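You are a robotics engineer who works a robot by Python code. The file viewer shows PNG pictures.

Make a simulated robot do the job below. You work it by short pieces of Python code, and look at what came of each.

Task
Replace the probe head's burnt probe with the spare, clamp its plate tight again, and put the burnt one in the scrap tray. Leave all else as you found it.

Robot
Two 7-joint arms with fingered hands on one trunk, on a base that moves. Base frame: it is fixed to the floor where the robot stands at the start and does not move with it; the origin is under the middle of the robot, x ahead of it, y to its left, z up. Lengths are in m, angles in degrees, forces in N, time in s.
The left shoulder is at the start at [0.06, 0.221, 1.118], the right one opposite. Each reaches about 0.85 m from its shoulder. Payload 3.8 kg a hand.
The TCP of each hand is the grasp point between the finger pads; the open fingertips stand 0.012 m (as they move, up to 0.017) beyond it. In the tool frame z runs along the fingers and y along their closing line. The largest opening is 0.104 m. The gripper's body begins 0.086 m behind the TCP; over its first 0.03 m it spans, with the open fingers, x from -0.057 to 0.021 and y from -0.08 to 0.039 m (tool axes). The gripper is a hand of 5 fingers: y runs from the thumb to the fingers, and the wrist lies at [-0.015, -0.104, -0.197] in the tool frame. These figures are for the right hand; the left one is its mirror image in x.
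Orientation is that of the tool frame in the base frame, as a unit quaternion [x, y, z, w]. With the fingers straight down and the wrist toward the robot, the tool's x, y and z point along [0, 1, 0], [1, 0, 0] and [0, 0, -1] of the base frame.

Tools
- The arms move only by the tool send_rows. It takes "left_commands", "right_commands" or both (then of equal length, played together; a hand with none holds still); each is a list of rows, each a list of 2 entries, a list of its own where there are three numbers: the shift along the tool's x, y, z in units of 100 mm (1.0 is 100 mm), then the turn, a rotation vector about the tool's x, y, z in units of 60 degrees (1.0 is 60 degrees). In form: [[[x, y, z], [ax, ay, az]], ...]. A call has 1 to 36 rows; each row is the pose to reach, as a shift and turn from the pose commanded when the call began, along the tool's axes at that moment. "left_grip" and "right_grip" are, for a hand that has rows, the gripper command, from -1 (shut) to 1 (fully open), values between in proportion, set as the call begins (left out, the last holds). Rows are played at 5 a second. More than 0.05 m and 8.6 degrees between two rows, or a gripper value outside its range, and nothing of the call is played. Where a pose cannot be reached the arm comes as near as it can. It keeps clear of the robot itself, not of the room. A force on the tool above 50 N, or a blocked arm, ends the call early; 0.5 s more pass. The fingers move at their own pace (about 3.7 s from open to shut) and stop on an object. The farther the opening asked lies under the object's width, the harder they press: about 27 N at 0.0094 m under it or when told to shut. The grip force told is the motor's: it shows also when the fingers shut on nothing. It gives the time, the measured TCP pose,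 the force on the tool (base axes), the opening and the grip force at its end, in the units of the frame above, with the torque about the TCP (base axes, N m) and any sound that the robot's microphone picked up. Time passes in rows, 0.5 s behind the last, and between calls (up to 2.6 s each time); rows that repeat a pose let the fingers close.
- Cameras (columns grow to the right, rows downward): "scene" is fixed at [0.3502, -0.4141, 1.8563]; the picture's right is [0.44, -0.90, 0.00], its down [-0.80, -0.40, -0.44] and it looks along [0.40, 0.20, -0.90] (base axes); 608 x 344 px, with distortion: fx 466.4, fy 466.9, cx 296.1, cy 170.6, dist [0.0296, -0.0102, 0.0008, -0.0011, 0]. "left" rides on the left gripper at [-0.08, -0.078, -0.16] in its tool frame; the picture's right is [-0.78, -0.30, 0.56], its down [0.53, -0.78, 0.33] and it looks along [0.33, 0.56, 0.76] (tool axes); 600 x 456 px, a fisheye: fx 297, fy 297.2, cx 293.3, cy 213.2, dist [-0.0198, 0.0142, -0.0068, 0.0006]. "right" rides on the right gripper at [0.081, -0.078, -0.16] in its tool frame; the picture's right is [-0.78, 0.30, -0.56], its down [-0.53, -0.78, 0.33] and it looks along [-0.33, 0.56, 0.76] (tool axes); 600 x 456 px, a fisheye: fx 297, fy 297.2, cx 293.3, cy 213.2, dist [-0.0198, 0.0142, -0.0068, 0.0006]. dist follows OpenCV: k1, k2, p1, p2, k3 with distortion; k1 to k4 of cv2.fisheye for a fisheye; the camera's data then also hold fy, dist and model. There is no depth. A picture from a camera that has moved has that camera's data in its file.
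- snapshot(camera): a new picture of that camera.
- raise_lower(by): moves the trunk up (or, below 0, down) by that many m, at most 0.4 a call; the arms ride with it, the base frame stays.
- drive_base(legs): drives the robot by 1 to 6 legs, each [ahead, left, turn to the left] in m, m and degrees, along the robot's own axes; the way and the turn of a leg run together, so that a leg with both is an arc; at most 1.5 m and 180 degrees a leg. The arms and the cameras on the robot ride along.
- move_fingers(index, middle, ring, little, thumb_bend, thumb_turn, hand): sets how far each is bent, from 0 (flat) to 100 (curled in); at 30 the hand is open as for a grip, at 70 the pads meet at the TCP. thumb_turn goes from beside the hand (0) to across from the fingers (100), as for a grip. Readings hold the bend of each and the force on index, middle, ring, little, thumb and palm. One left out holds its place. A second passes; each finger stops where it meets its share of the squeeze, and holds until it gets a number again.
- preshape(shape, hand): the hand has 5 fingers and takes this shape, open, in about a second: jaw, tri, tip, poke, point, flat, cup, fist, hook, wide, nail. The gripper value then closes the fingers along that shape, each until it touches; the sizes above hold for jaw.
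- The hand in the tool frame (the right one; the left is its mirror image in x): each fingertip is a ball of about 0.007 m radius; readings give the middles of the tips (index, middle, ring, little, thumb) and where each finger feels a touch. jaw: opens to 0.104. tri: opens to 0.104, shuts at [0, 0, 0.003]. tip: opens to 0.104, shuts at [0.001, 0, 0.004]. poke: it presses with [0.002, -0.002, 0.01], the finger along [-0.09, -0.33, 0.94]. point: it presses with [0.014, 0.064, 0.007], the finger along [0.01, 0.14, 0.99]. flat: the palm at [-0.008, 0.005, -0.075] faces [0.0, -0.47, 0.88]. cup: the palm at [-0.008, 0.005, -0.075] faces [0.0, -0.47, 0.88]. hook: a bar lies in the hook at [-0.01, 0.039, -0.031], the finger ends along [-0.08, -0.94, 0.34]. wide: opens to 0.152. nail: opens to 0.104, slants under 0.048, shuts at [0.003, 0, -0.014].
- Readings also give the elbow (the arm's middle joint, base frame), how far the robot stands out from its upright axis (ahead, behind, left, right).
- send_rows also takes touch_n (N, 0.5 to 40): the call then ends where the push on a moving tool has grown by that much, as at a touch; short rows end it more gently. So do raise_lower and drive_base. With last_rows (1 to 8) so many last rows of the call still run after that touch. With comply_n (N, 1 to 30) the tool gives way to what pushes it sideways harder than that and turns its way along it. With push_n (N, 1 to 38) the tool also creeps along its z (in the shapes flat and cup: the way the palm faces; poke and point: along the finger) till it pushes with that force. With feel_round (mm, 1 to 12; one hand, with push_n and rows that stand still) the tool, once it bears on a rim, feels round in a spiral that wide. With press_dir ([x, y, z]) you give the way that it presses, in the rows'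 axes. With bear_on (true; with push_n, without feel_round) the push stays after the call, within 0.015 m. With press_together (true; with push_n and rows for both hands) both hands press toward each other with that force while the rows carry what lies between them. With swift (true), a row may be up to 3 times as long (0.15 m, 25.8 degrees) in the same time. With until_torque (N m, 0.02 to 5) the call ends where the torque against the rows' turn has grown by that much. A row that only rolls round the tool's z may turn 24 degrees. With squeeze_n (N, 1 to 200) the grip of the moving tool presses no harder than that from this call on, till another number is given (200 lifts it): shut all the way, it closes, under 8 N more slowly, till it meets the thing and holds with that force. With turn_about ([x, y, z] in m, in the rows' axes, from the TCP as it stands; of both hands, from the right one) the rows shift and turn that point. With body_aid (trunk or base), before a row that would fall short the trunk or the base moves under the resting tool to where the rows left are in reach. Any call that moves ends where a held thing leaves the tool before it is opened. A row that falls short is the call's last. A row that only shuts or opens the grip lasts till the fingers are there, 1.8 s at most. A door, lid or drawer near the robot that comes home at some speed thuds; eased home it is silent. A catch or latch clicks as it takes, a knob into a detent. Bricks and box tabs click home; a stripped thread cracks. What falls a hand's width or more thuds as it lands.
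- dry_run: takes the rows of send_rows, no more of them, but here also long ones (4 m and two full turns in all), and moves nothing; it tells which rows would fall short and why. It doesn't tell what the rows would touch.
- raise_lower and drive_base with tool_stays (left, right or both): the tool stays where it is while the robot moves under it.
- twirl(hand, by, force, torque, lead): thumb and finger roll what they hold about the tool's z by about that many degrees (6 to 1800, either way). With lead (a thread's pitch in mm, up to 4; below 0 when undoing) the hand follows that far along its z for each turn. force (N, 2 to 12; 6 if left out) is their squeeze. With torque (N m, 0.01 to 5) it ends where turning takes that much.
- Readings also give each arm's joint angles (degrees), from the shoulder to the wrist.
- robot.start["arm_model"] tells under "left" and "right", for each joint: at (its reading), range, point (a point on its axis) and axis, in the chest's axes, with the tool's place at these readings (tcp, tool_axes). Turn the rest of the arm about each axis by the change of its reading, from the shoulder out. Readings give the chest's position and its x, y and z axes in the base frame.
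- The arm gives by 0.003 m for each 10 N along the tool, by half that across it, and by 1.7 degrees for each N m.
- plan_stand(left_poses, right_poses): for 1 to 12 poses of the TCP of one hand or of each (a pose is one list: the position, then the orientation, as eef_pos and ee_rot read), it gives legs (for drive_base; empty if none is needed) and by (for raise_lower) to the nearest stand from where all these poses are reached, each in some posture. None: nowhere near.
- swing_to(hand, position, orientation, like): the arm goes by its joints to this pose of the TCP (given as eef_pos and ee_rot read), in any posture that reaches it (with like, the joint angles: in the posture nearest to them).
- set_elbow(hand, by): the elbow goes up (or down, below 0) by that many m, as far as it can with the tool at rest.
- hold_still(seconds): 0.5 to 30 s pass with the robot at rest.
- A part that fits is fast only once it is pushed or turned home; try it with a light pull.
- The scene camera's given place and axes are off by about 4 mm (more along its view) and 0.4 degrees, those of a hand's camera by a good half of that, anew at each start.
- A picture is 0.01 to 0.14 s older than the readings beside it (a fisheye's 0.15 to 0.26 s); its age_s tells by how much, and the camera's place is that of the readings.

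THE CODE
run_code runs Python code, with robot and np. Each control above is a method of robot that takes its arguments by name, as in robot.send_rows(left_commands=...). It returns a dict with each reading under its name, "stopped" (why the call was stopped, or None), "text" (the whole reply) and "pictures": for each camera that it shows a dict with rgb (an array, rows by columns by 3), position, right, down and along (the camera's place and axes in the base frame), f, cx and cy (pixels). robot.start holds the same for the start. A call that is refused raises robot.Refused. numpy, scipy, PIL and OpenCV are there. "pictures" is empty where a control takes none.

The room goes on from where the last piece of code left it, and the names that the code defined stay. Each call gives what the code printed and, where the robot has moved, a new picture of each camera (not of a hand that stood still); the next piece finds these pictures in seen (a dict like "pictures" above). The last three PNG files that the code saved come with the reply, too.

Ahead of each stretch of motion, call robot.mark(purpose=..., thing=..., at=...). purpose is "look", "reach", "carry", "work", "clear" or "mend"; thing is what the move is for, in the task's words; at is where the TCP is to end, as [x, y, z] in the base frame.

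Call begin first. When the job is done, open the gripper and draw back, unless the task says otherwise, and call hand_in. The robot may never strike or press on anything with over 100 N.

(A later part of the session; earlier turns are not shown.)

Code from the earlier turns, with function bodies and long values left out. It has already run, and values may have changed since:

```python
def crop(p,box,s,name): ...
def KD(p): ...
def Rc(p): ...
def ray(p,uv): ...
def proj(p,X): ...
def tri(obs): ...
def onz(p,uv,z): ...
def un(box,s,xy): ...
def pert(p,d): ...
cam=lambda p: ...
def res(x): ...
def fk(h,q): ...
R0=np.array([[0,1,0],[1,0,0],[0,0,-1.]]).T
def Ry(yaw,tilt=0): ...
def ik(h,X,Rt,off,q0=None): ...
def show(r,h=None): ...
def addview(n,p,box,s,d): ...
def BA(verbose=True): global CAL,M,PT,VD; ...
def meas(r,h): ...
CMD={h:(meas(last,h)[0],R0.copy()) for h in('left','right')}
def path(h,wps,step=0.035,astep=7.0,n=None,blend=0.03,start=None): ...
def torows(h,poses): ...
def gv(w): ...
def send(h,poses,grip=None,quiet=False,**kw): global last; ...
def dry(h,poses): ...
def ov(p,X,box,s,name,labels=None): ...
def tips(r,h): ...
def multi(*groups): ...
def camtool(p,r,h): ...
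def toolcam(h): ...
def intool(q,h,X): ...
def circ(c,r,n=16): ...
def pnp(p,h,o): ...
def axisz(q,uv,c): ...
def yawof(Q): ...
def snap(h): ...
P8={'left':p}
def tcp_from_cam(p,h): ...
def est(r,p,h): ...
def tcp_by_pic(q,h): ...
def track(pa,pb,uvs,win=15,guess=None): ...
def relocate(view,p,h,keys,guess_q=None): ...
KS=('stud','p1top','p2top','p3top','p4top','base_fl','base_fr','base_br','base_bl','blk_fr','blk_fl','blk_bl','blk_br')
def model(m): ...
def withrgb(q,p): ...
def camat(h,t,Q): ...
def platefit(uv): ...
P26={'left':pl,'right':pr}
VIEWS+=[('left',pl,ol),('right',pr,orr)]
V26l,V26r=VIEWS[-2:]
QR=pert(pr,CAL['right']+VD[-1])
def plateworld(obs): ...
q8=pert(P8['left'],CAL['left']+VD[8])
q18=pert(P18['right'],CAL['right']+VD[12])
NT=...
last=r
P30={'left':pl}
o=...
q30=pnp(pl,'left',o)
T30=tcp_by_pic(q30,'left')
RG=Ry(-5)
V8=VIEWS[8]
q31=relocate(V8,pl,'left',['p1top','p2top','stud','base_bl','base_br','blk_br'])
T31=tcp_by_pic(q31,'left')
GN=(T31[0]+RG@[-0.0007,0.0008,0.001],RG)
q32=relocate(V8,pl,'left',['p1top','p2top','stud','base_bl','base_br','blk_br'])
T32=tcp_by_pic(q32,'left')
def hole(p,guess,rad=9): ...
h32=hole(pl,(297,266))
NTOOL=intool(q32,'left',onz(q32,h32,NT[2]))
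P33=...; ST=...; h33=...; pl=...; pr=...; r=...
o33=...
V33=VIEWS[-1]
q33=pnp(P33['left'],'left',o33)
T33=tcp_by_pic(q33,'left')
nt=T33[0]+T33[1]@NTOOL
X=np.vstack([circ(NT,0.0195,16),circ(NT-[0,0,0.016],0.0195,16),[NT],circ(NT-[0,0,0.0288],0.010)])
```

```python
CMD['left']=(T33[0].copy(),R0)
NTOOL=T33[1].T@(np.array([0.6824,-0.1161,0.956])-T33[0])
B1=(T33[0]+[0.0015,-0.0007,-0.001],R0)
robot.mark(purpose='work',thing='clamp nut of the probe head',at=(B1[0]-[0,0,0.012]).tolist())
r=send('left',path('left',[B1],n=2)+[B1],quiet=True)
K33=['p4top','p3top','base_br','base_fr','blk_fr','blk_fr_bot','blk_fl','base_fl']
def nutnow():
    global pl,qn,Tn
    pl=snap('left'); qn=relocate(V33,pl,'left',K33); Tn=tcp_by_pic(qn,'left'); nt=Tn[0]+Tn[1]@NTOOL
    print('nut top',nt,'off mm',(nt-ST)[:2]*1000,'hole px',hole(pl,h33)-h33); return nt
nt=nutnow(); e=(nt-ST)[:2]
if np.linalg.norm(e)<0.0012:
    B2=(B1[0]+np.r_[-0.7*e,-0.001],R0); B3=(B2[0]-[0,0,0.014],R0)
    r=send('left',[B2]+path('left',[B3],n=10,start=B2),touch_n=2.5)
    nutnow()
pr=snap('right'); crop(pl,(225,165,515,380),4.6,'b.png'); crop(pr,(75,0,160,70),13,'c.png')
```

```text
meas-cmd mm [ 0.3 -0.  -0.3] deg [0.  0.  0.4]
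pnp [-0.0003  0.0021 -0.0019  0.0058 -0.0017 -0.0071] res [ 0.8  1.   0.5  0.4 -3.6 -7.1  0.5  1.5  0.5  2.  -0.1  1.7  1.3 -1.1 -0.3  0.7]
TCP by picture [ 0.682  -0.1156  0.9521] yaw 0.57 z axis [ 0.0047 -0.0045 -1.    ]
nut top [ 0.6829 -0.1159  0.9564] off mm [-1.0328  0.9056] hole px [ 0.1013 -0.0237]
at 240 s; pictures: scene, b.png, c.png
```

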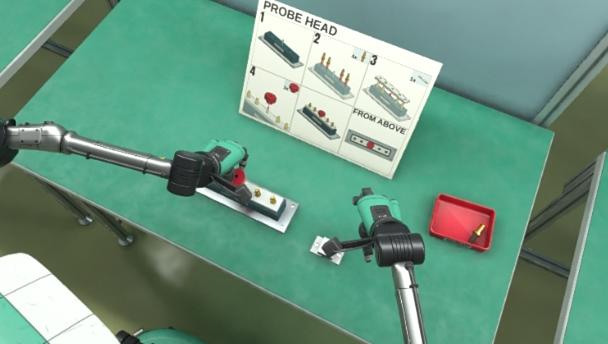

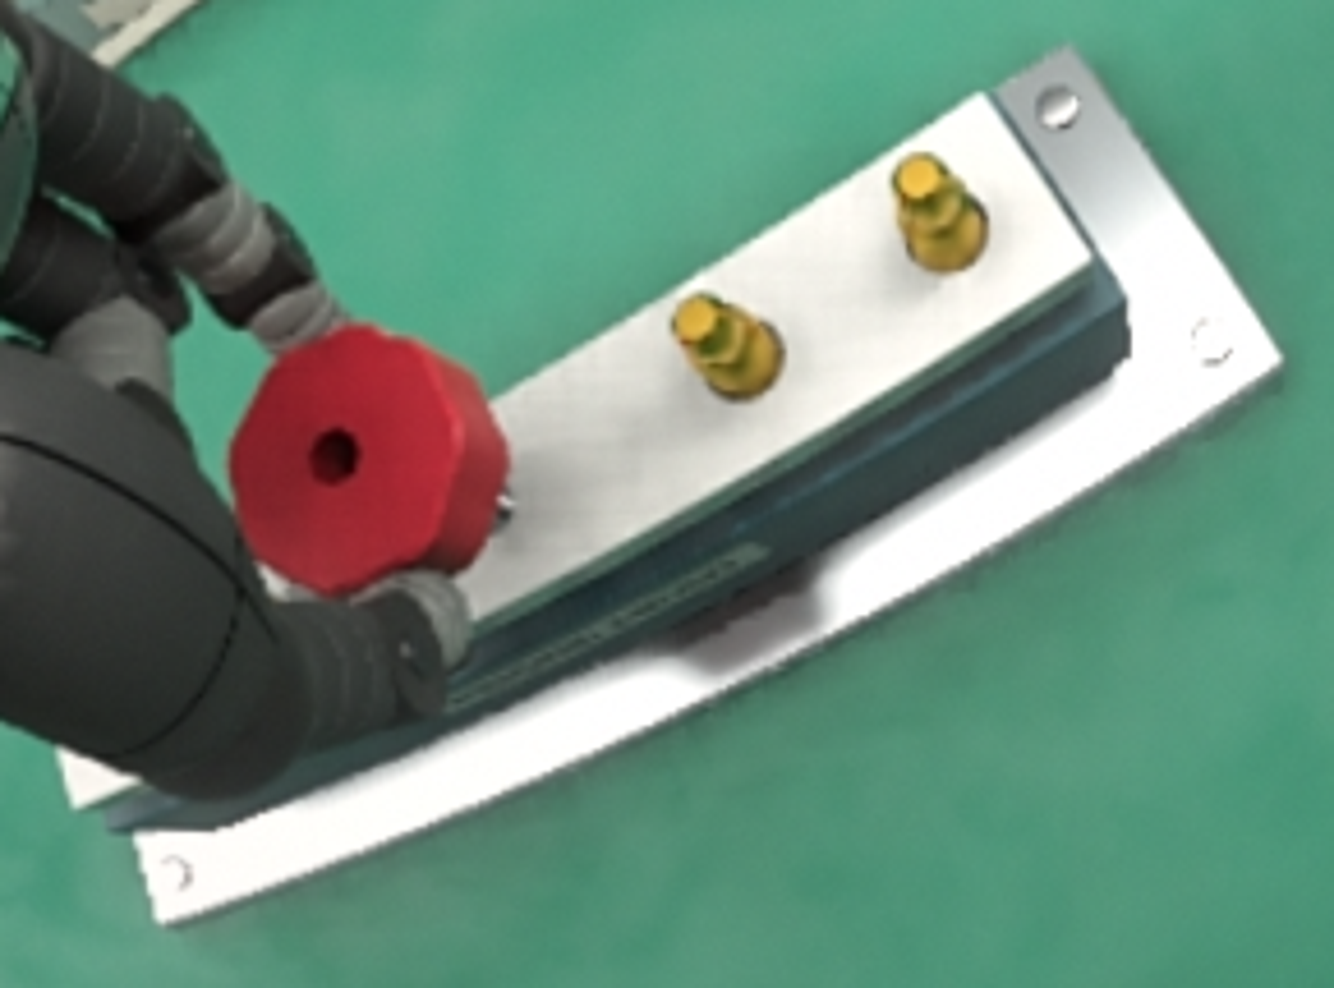

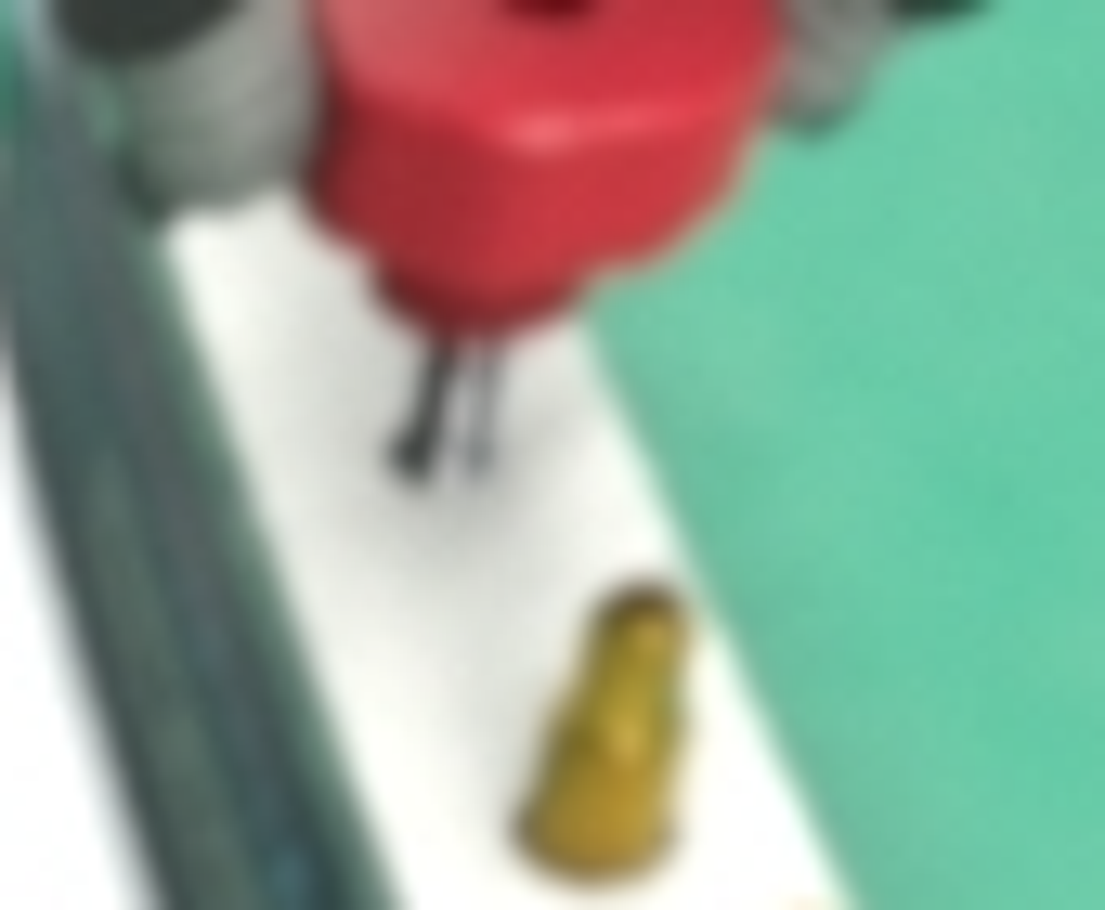

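```python
K33.remove('base_br')
nt=nutnow(); e=(nt-ST)[:2]
if np.linalg.norm(e)<0.0012:
    B2=(B1[0]+np.r_[-0.7*e,-0.001],R0); B3=(B2[0]-[0,0,0.014],R0)
    r=send('left',[B2]+path('left',[B3],n=10,start=B2),touch_n=2.5)
    nutnow()
pr=snap('right'); crop(pl,(225,165,515,380),4.6,'b.png'); crop(pr,(75,0,160,70),13,'c.png')
```

```text
pnp [ 0.0001  0.0007 -0.0004 -0.0013  0.0015  0.001 ] res [ 0.1 -0.2 -0.5 -0.2  0.2 -0.1  0.4  0.4 -0.2  0.4  0.5 -0.4 -0.2  0.4]
TCP by picture [ 0.6825 -0.1157  0.9508] yaw 0.38 z axis [-0.0052 -0.0003 -1.    ]
nut top [ 0.6834 -0.1161  0.955 ] off mm [-0.524   0.7277] hole px [ 0.0284 -0.0262]
stopped: stopped in row 6 (left hand): the force on the tool changed by as much as was asked; the commanded pose now lies on the row's line, as far along as the tool got
clock: 242.1
left_eef_pos: [0.6854, -0.1165, 0.9467]
left_ee_rot: [0.705, 0.71, 0.0, 0.0]
left_contact_force: [-0.5, -0.5, 1.6]
left_ft_torque: [0.01, 0.05, -0.01]
left_width: 0.0328
left_grip_force: 10.3
left_shape: tip
left_bend: [57.0, 100.0, 100.0, 100.0, 58.0, 100.0]
left_finger forces: [9.4, 0.0, 0.0, 0.0, 9.6, 0.0]
left_fingertips: [[-0.0003, 0.0231, 0.0042], [0.0092, -0.0018, -0.0577], [0.0247, -0.004, -0.0663], [0.0367, -0.0058, -0.0711], [0.0003, -0.0253, 0.003]]
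left_touch: [[-0.0012, 0.0197, 0.0035], -, -, -, [0.0005, -0.0191, 0.0031]]
left_joint angles: [120.2, 25.8, -106.4, 105.4, 67.9, -72.1, 85.6]
left_elbow: [0.4661, 0.2039, 1.2011]
left joints allow a turn about the tool's z of: [160.0, -130.0]
robot x, y, heading: [0.1512, -0.1217, -0.0]
chest position: [0.1699, -0.121, 1.1227]
stopped in row 6 (left hand): the force on the tool changed by as much as was asked; the commanded pose now lies on the row's line, as far along as the tool got
meas-cmd mm [ 2.   0.5 11. ] deg [0.  0.  0.4]
pnp [-0.0002 -0.0001  0.0022  0.0043  0.0023  0.0066] res [ 0.   0.2 -0.2  0.7  0.8 -0.2 -0.   0.6 -0.4  0.   0.2 -4.5 -0.1  2.6]
TCP by picture [ 0.6857 -0.1178  0.9468] yaw -0.09 z axis [-0.0011  0.0004 -1.    ]
nut top [ 0.6866 -0.1182  0.9511] off mm [ 2.7159 -1.3923] hole px [ 0.0322 -0.2227]
at 242 s; pictures: scene, b.png, c.png
```

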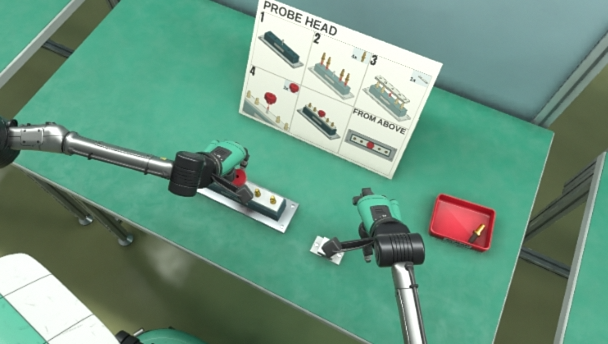

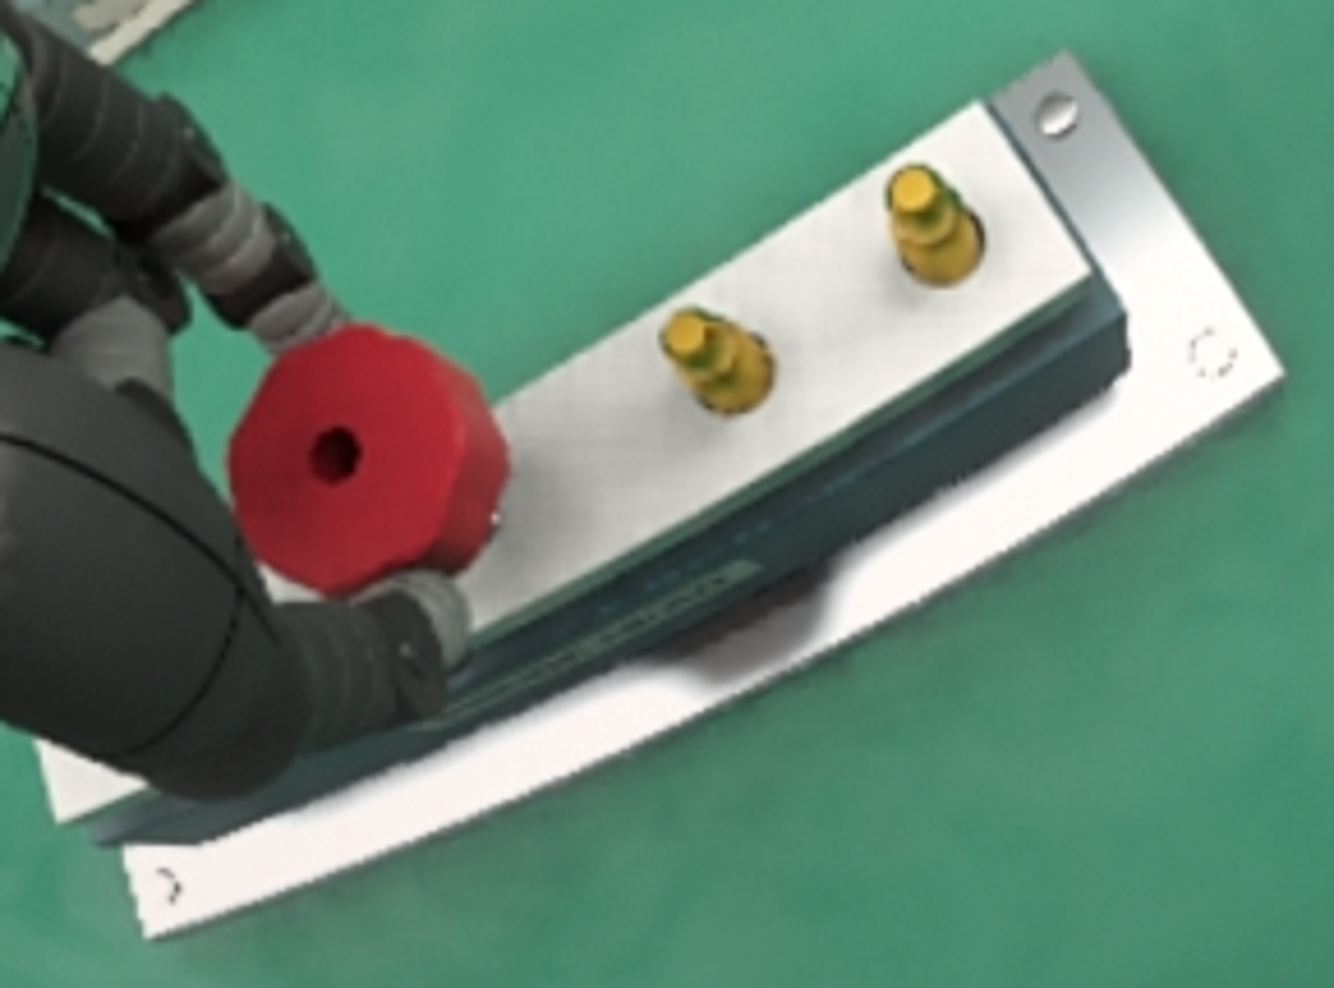

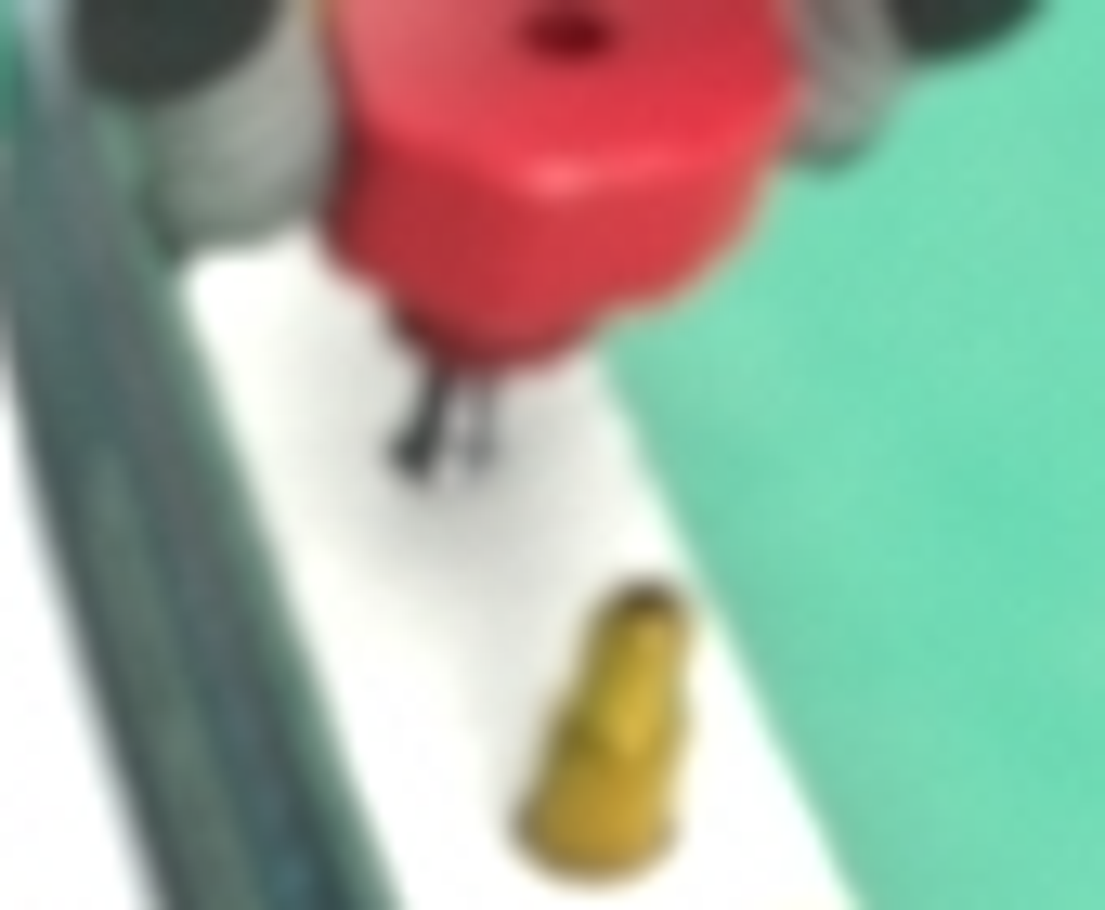

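```python
o=multi(((225,165),4.6,dict(p4top=(912,190),p3top=(684,333),base_br=(1066,49),base_fr=(1286,372),blk_fr=(1126,308),blk_fr_bot=(1131,365),blk_fl=(94,846),blk_fl_bot=(203,843),base_fl=(147,940))))
qn=pnp(pl,'left',o); Tn=tcp_by_pic(qn,'left'); nt=Tn[0]+Tn[1]@NTOOL; print(nt,(nt-ST)*1000)
t=tri([(qn,hole(pl,h33)),(QR,un((75,0),13,(568,33)))]); print(t,(t[0]-ST)*1000)
V34=('left',pl,o)
```

```text
pnp [-0.0004 -0.0001  0.0014  0.0003  0.0005 -0.0005] res [-0.1 -0.4 -0.2 -0.4  0.2 -0.5 -0.1  0.3 -0.2  0.5 -0.4  0.5  0.3 -0.1  0.5  0.1 -0.   0.1]
TCP by picture [ 0.6846 -0.1175  0.9475] yaw 0.39 z axis [-0.0009 -0.001  -1.    ]
[ 0.6855 -0.1178  0.9517] [ 1.6507 -1.0263 27.6744]
(array([ 0.6855, -0.1184,  0.9525]), array([-0.102 , -0.2071, -0.3379,  0.1022])) [ 1.6289 -1.5468 28.392 ]
at 242 s; pictures: none, as the robot has not moved
```

```python
CMD['left']=(Tn[0].copy(),R0)
B4=(Tn[0]+[-0.0016,0.0012,0.0003],R0)
r=send('left',path('left',[B4],n=3)+[B4]*4,push_n=1.5)
V33=V34
nutnow()
pr=snap('right'); crop(pl,(225,165,515,380),4.6,'b.png'); crop(pr,(75,0,160,70),13,'c.png')
```

```text
stopped: None
clock: 243.8
left_eef_pos: [0.6822, -0.1158, 0.945]
left_ee_rot: [0.705, 0.71, 0.0, 0.0]
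left_contact_force: [-0.4, 1.1, -0.5]
left_mean force: [-0.04, 0.11, -0.48]
left_ft_torque: [0.02, -0.01, 0.0]
left_width: 0.0328
left_grip_force: 10.2
left_shape: tip
left_bend: [56.0, 100.0, 100.0, 100.0, 58.0, 100.0]
left_finger forces: [9.5, 0.0, 0.0, 0.0, 9.1, 0.0]
left_fingertips: [[-0.0003, 0.0231, 0.0042], [0.0092, -0.0018, -0.0577], [0.0247, -0.004, -0.0663], [0.0367, -0.0058, -0.0711], [0.0003, -0.0253, 0.003]]
left_touch: [[-0.0011, 0.0202, 0.0034], -, -, -, [-0.0003, -0.0187, 0.003]]
left_joint angles: [120.0, 26.0, -106.6, 106.0, 67.5, -72.2, 86.0]
left_elbow: [0.4692, 0.2047, 1.2009]
left joints allow a turn about the tool's z of: [170.0, -130.0]
robot x, y, heading: [0.1512, -0.1217, -0.0]
chest position: [0.1702, -0.121, 1.1227]
meas-cmd mm [-0.8  0.5 -2.8] deg [0.  0.  0.4]
pnp [-0.002   0.0003 -0.0001 -0.0016 -0.0017  0.0015] res [-0.1 -0.6 -0.5 -0.4 -0.5  0.3  0.3 -0.2  0.3  1.1 -0.5  0.8  0.8 -0.6]
TCP by picture [ 0.6837 -0.1162  0.9454] yaw 0.44 z axis [-0.0019  0.0002 -0.9999]
nut top [ 0.6846 -0.1165  0.9497] off mm [0.7186 0.2588] hole px [ 0.1188 -0.0637]
at 244 s; pictures: scene, b.png, c.png
```

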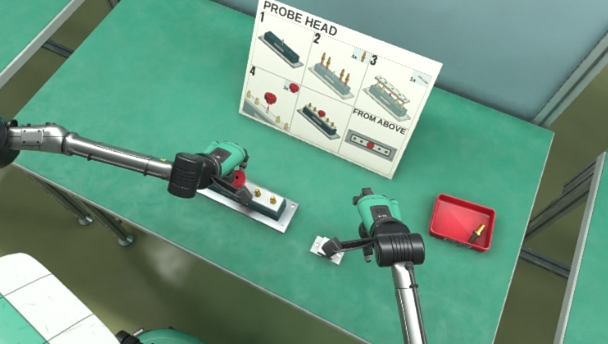

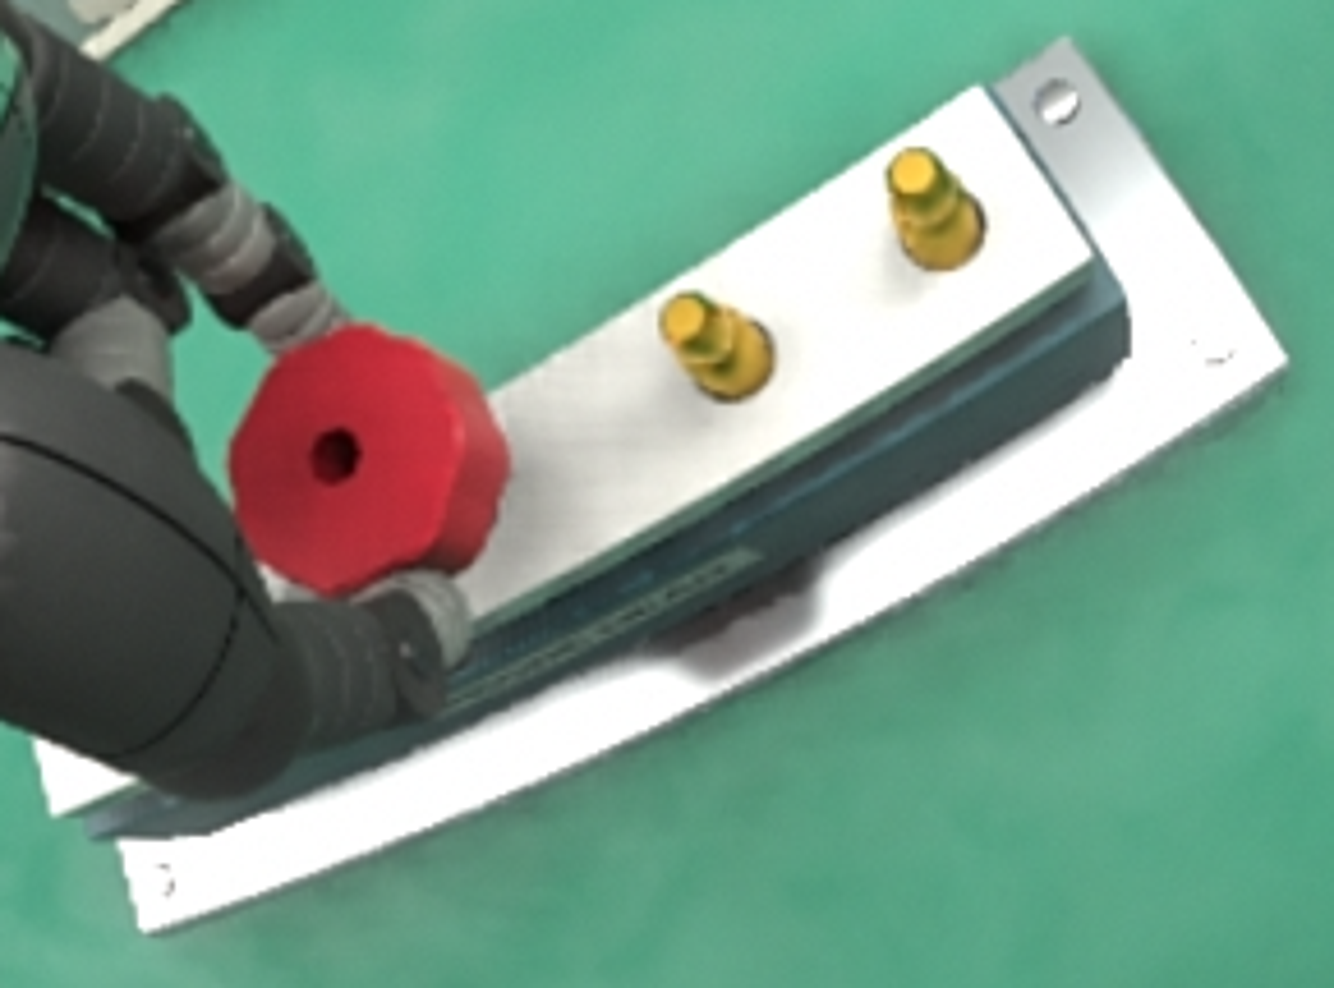

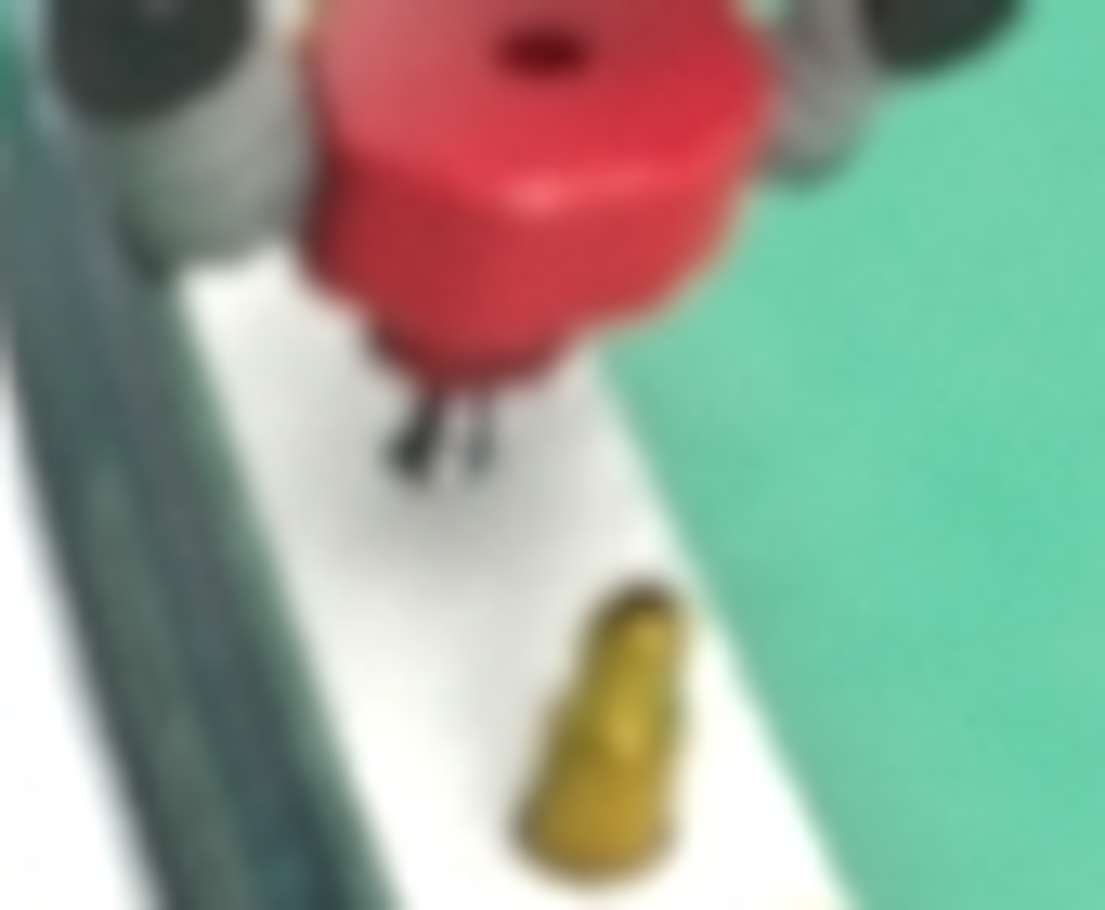

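```python
CMD['left']=(np.array([0.6834,-0.1163,0.9454]),R0)
B5=(np.array([0.6833,-0.1164,0.9405]),R0)
r=send('left',path('left',[B5],n=4)+[B5]*3,push_n=3)
nutnow()
pr=snap('right'); crop(pr,(75,0,160,70),13,'c.png')
```

```text
stopped: None
clock: 245.3
left_eef_pos: [0.6815, -0.1157, 0.9374]
left_ee_rot: [0.705, 0.71, 0.001, 0.002]
left_contact_force: [1.3, 2.0, 3.2]
left_mean force: [0.58, 1.32, 3.98]
left_ft_torque: [-0.02, -0.02, 0.0]
left_width: 0.0323
left_grip_force: 9.7
left_shape: tip
left_bend: [56.0, 100.0, 100.0, 100.0, 58.0, 100.0]
left_finger forces: [10.5, 0.1, 0.1, 0.0, 8.9, 0.0]
left_fingertips: [[-0.0003, 0.0231, 0.0042], [0.0092, -0.0018, -0.0577], [0.0247, -0.004, -0.0663], [0.0367, -0.0058, -0.0711], [0.0002, -0.0238, 0.0032]]
left_touch: [[0.0004, 0.0201, 0.0039], -, -, -, [0.0001, -0.0195, 0.0029]]
left_joint angles: [119.2, 26.1, -107.0, 106.2, 66.3, -71.8, 86.7]
left_elbow: [0.4706, 0.2033, 1.1988]
left joints allow a turn about the tool's z of: [170.0, -130.0]
robot x, y, heading: [0.1512, -0.1216, -0.0]
chest position: [0.1699, -0.1207, 1.1227]
meas-cmd mm [-1.8  0.7 -3.1] deg [-0.08 -0.24  0.4 ]
pnp [ 0.0005 -0.     -0.0002 -0.0003  0.0014  0.0009] res [ 0.1 -0.4 -0.2 -0.4 -0.2  0.1  0.1  0.4  0.   0.3 -0.   0.2  0.3 -0.1]
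TCP by picture [ 0.6833 -0.1158  0.9375] yaw 0.45 z axis [-0.     -0.0013 -1.    ]
nut top [ 0.6842 -0.1161  0.9418] off mm [0.263  0.6685] hole px [-1.2777  0.1394]
at 245 s; pictures: scene, left, c.png
```

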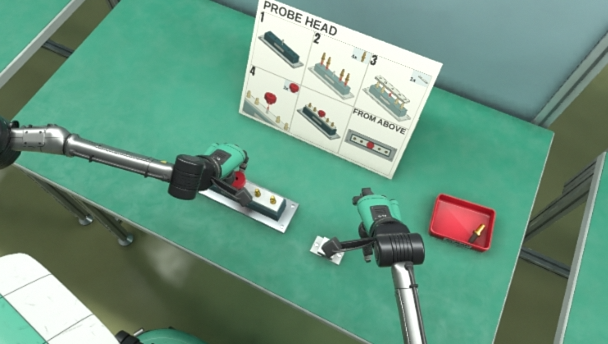

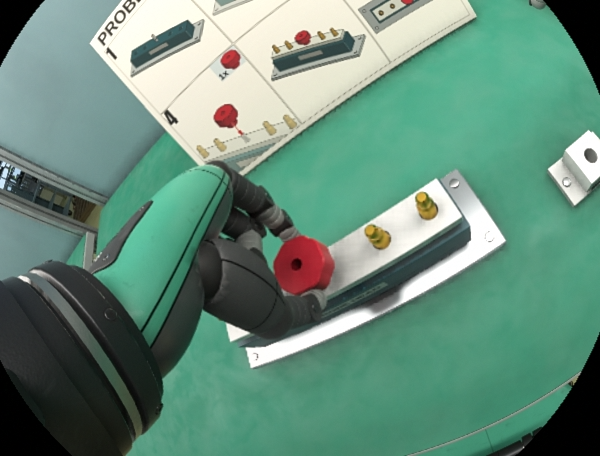

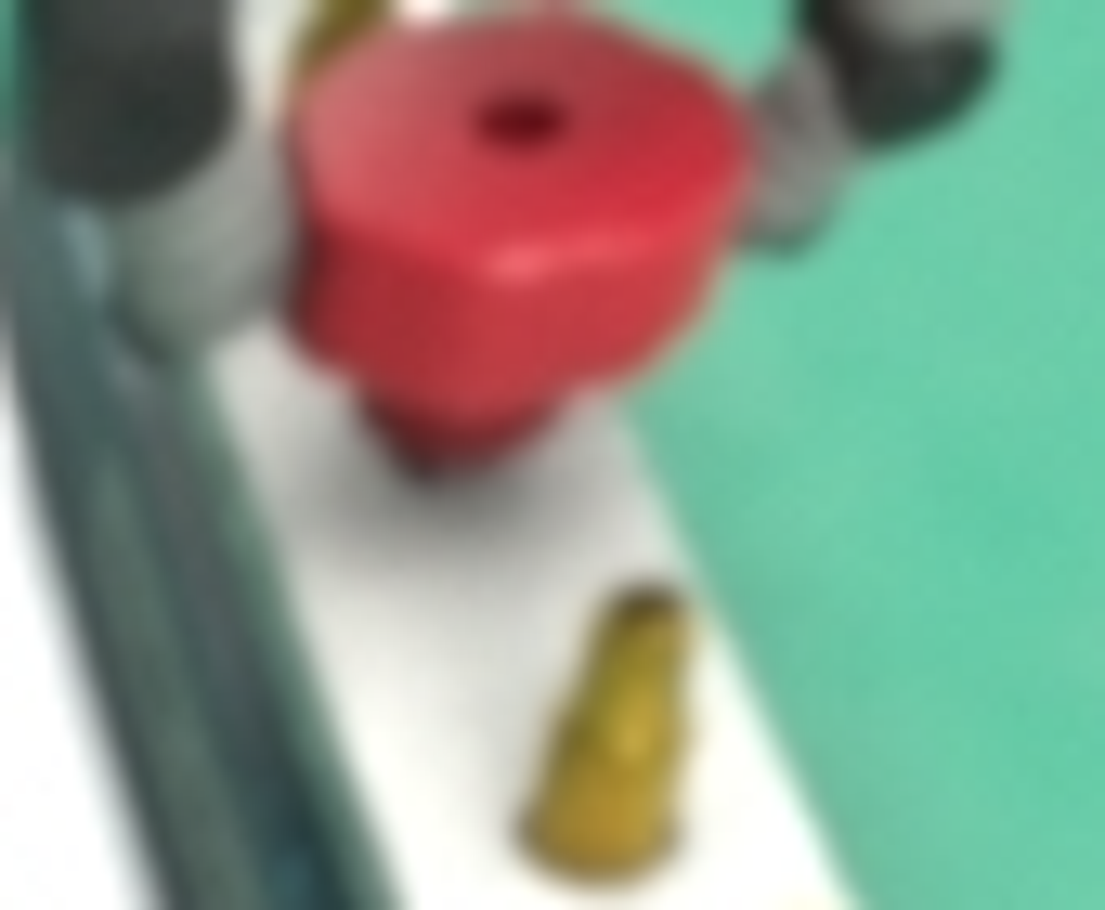

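```python
def nutz(pr):
    g=proj(QR,np.r_[ST[:2],0.940])[0]; c=hole(pr,g,4.5); z,e=axisz(QR,c,ST); print('nut top z by right camera',round(z,4),c,e); return z
nutz(pr)
robot.mark(purpose='work',thing='clamp nut of the probe head',at=[0.6835,-0.1165,0.933])
r=robot.twirl(hand='left',by=720,force=10,lead=1.25,torque=0.3); last=r; show(r,'left')
pl=snap('left'); pr=snap('right'); crop(pl,(250,210,360,330),10,'b.png'); ov(withrgb(QR,pr),[PT['nut']],(75,0,160,70),13,'c.png'); nutz(pr)
```

```text
nut top z by right camera 0.9437 [114.8145   8.5825] [-0.4955 -0.1183]
stopped: None
clock: 283.3
left_eef_pos: [0.6815, -0.1149, 0.9339]
left_ee_rot: [0.705, 0.709, 0.0, 0.0]
left_contact_force: [0.0, 0.0, -0.3]
left_ft_torque: [-0.03, 0.02, -0.01]
left_width: 0.0421
left_grip_force: 0.1
left_shape: tip
left_bend: [53.0, 95.0, 98.0, 99.0, 55.0, 100.0]
left_finger forces: [0.1, 0.0, 0.0, 0.0, 0.1, 0.0]
left_fingertips: [[-0.0021, 0.0288, 0.004], [0.0086, -0.0025, -0.0504], [0.0255, -0.0065, -0.0595], [0.0356, -0.0085, -0.0649], [0.0023, -0.0282, 0.0032]]
left_joint angles: [118.9, 26.0, -107.2, 106.2, 66.0, -71.6, 86.8]
left_elbow: [0.4697, 0.2024, 1.1957]
robot x, y, heading: [0.1512, -0.1216, -0.0]
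chest position: [0.1701, -0.121, 1.1227]
fingers rolled: 718.0
strokes: 19
nut top z by right camera 0.9401 [114.0327  11.2524] [-0.3531 -0.0826]
at 283 s; pictures: scene, left, b.png, c.png
```

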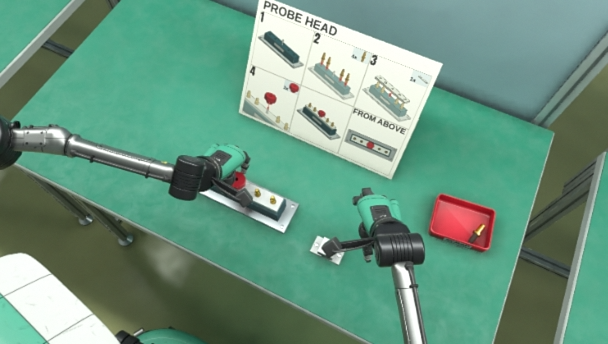

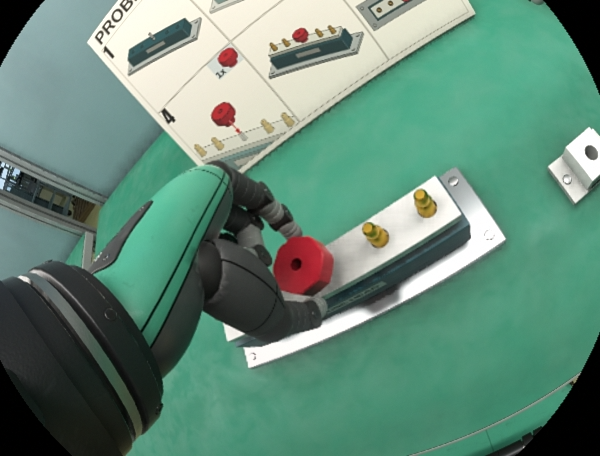

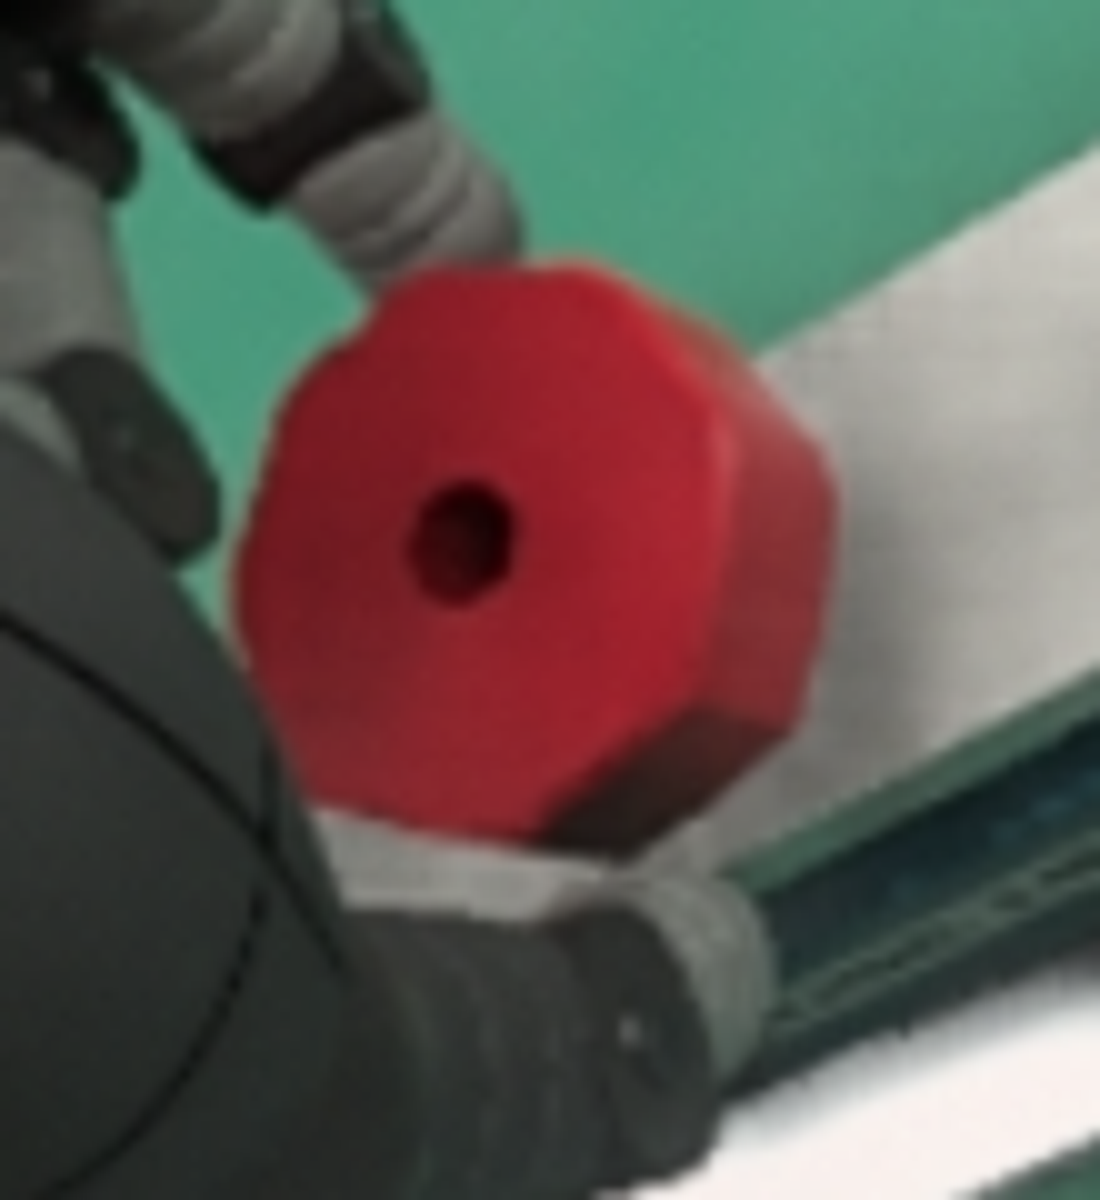

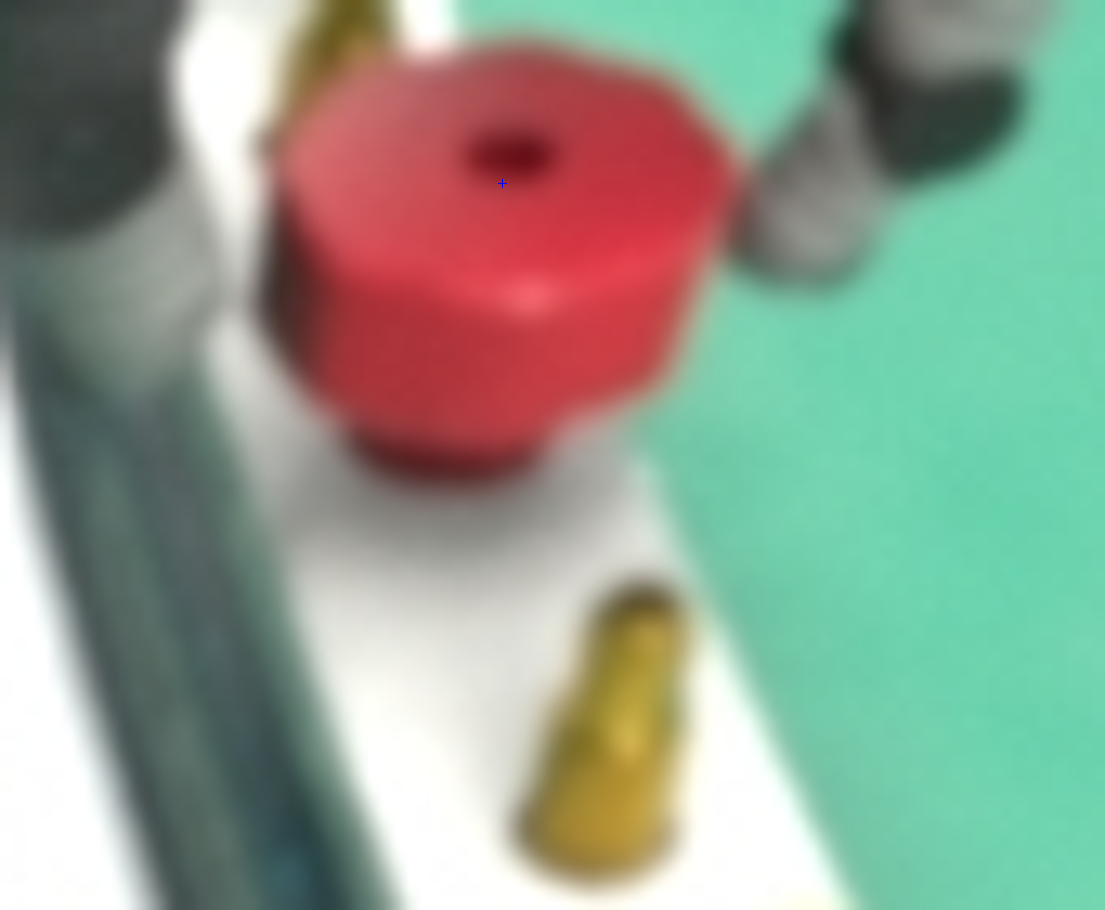

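```python
r=robot.twirl(hand='left',by=1100,force=10,lead=1.25,torque=0.3); last=r; show(r,'left')
pl=snap('left'); pr=snap('right'); P35={'left':pl,'right':pr}; crop(pl,(250,210,360,330),10,'b.png'); ov(withrgb(QR,pr),[PT['nut']],(75,0,160,70),13,'c.png'); nutz(pr)
```

```text
stopped: the twist at the wrist rose to the torque asked for
clock: 346.9
left_eef_pos: [0.6831, -0.115, 0.9343]
left_ee_rot: [0.626, 0.78, 0.004, 0.002]
left_contact_force: [-0.5, 0.3, -0.1]
left_mean force: [0.51, -1.26, -0.02]
left_ft_torque: [-0.01, 0.02, -0.01]
left_width: 0.0462
left_grip_force: 0.0
left_shape: tip
left_bend: [51.0, 93.0, 97.0, 97.0, 53.0, 100.0]
left_finger forces: [0.0, 0.1, 0.0, 0.1, 0.0, 0.0]
left_fingertips: [[0.0001, 0.0314, 0.0044], [0.0077, -0.0038, -0.048], [0.0245, -0.0073, -0.0576], [0.0373, -0.0086, -0.0636], [0.0, -0.0319, 0.0036]]
left_joint angles: [113.6, 23.2, -101.6, 103.8, 63.0, -83.5, 96.1]
left_elbow: [0.4821, 0.1903, 1.1759]
robot x, y, heading: [0.1512, -0.1217, -0.0]
chest position: [0.1701, -0.121, 1.1227]
fingers rolled: 807.0
strokes: 25
stopped: the twist at the wrist rose to the torque asked for
nut top z by right camera 0.9371 [113.2576  13.5287] [-0.1189 -0.0273]
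at 347 s; pictures: scene, left, b.png, c.png
```

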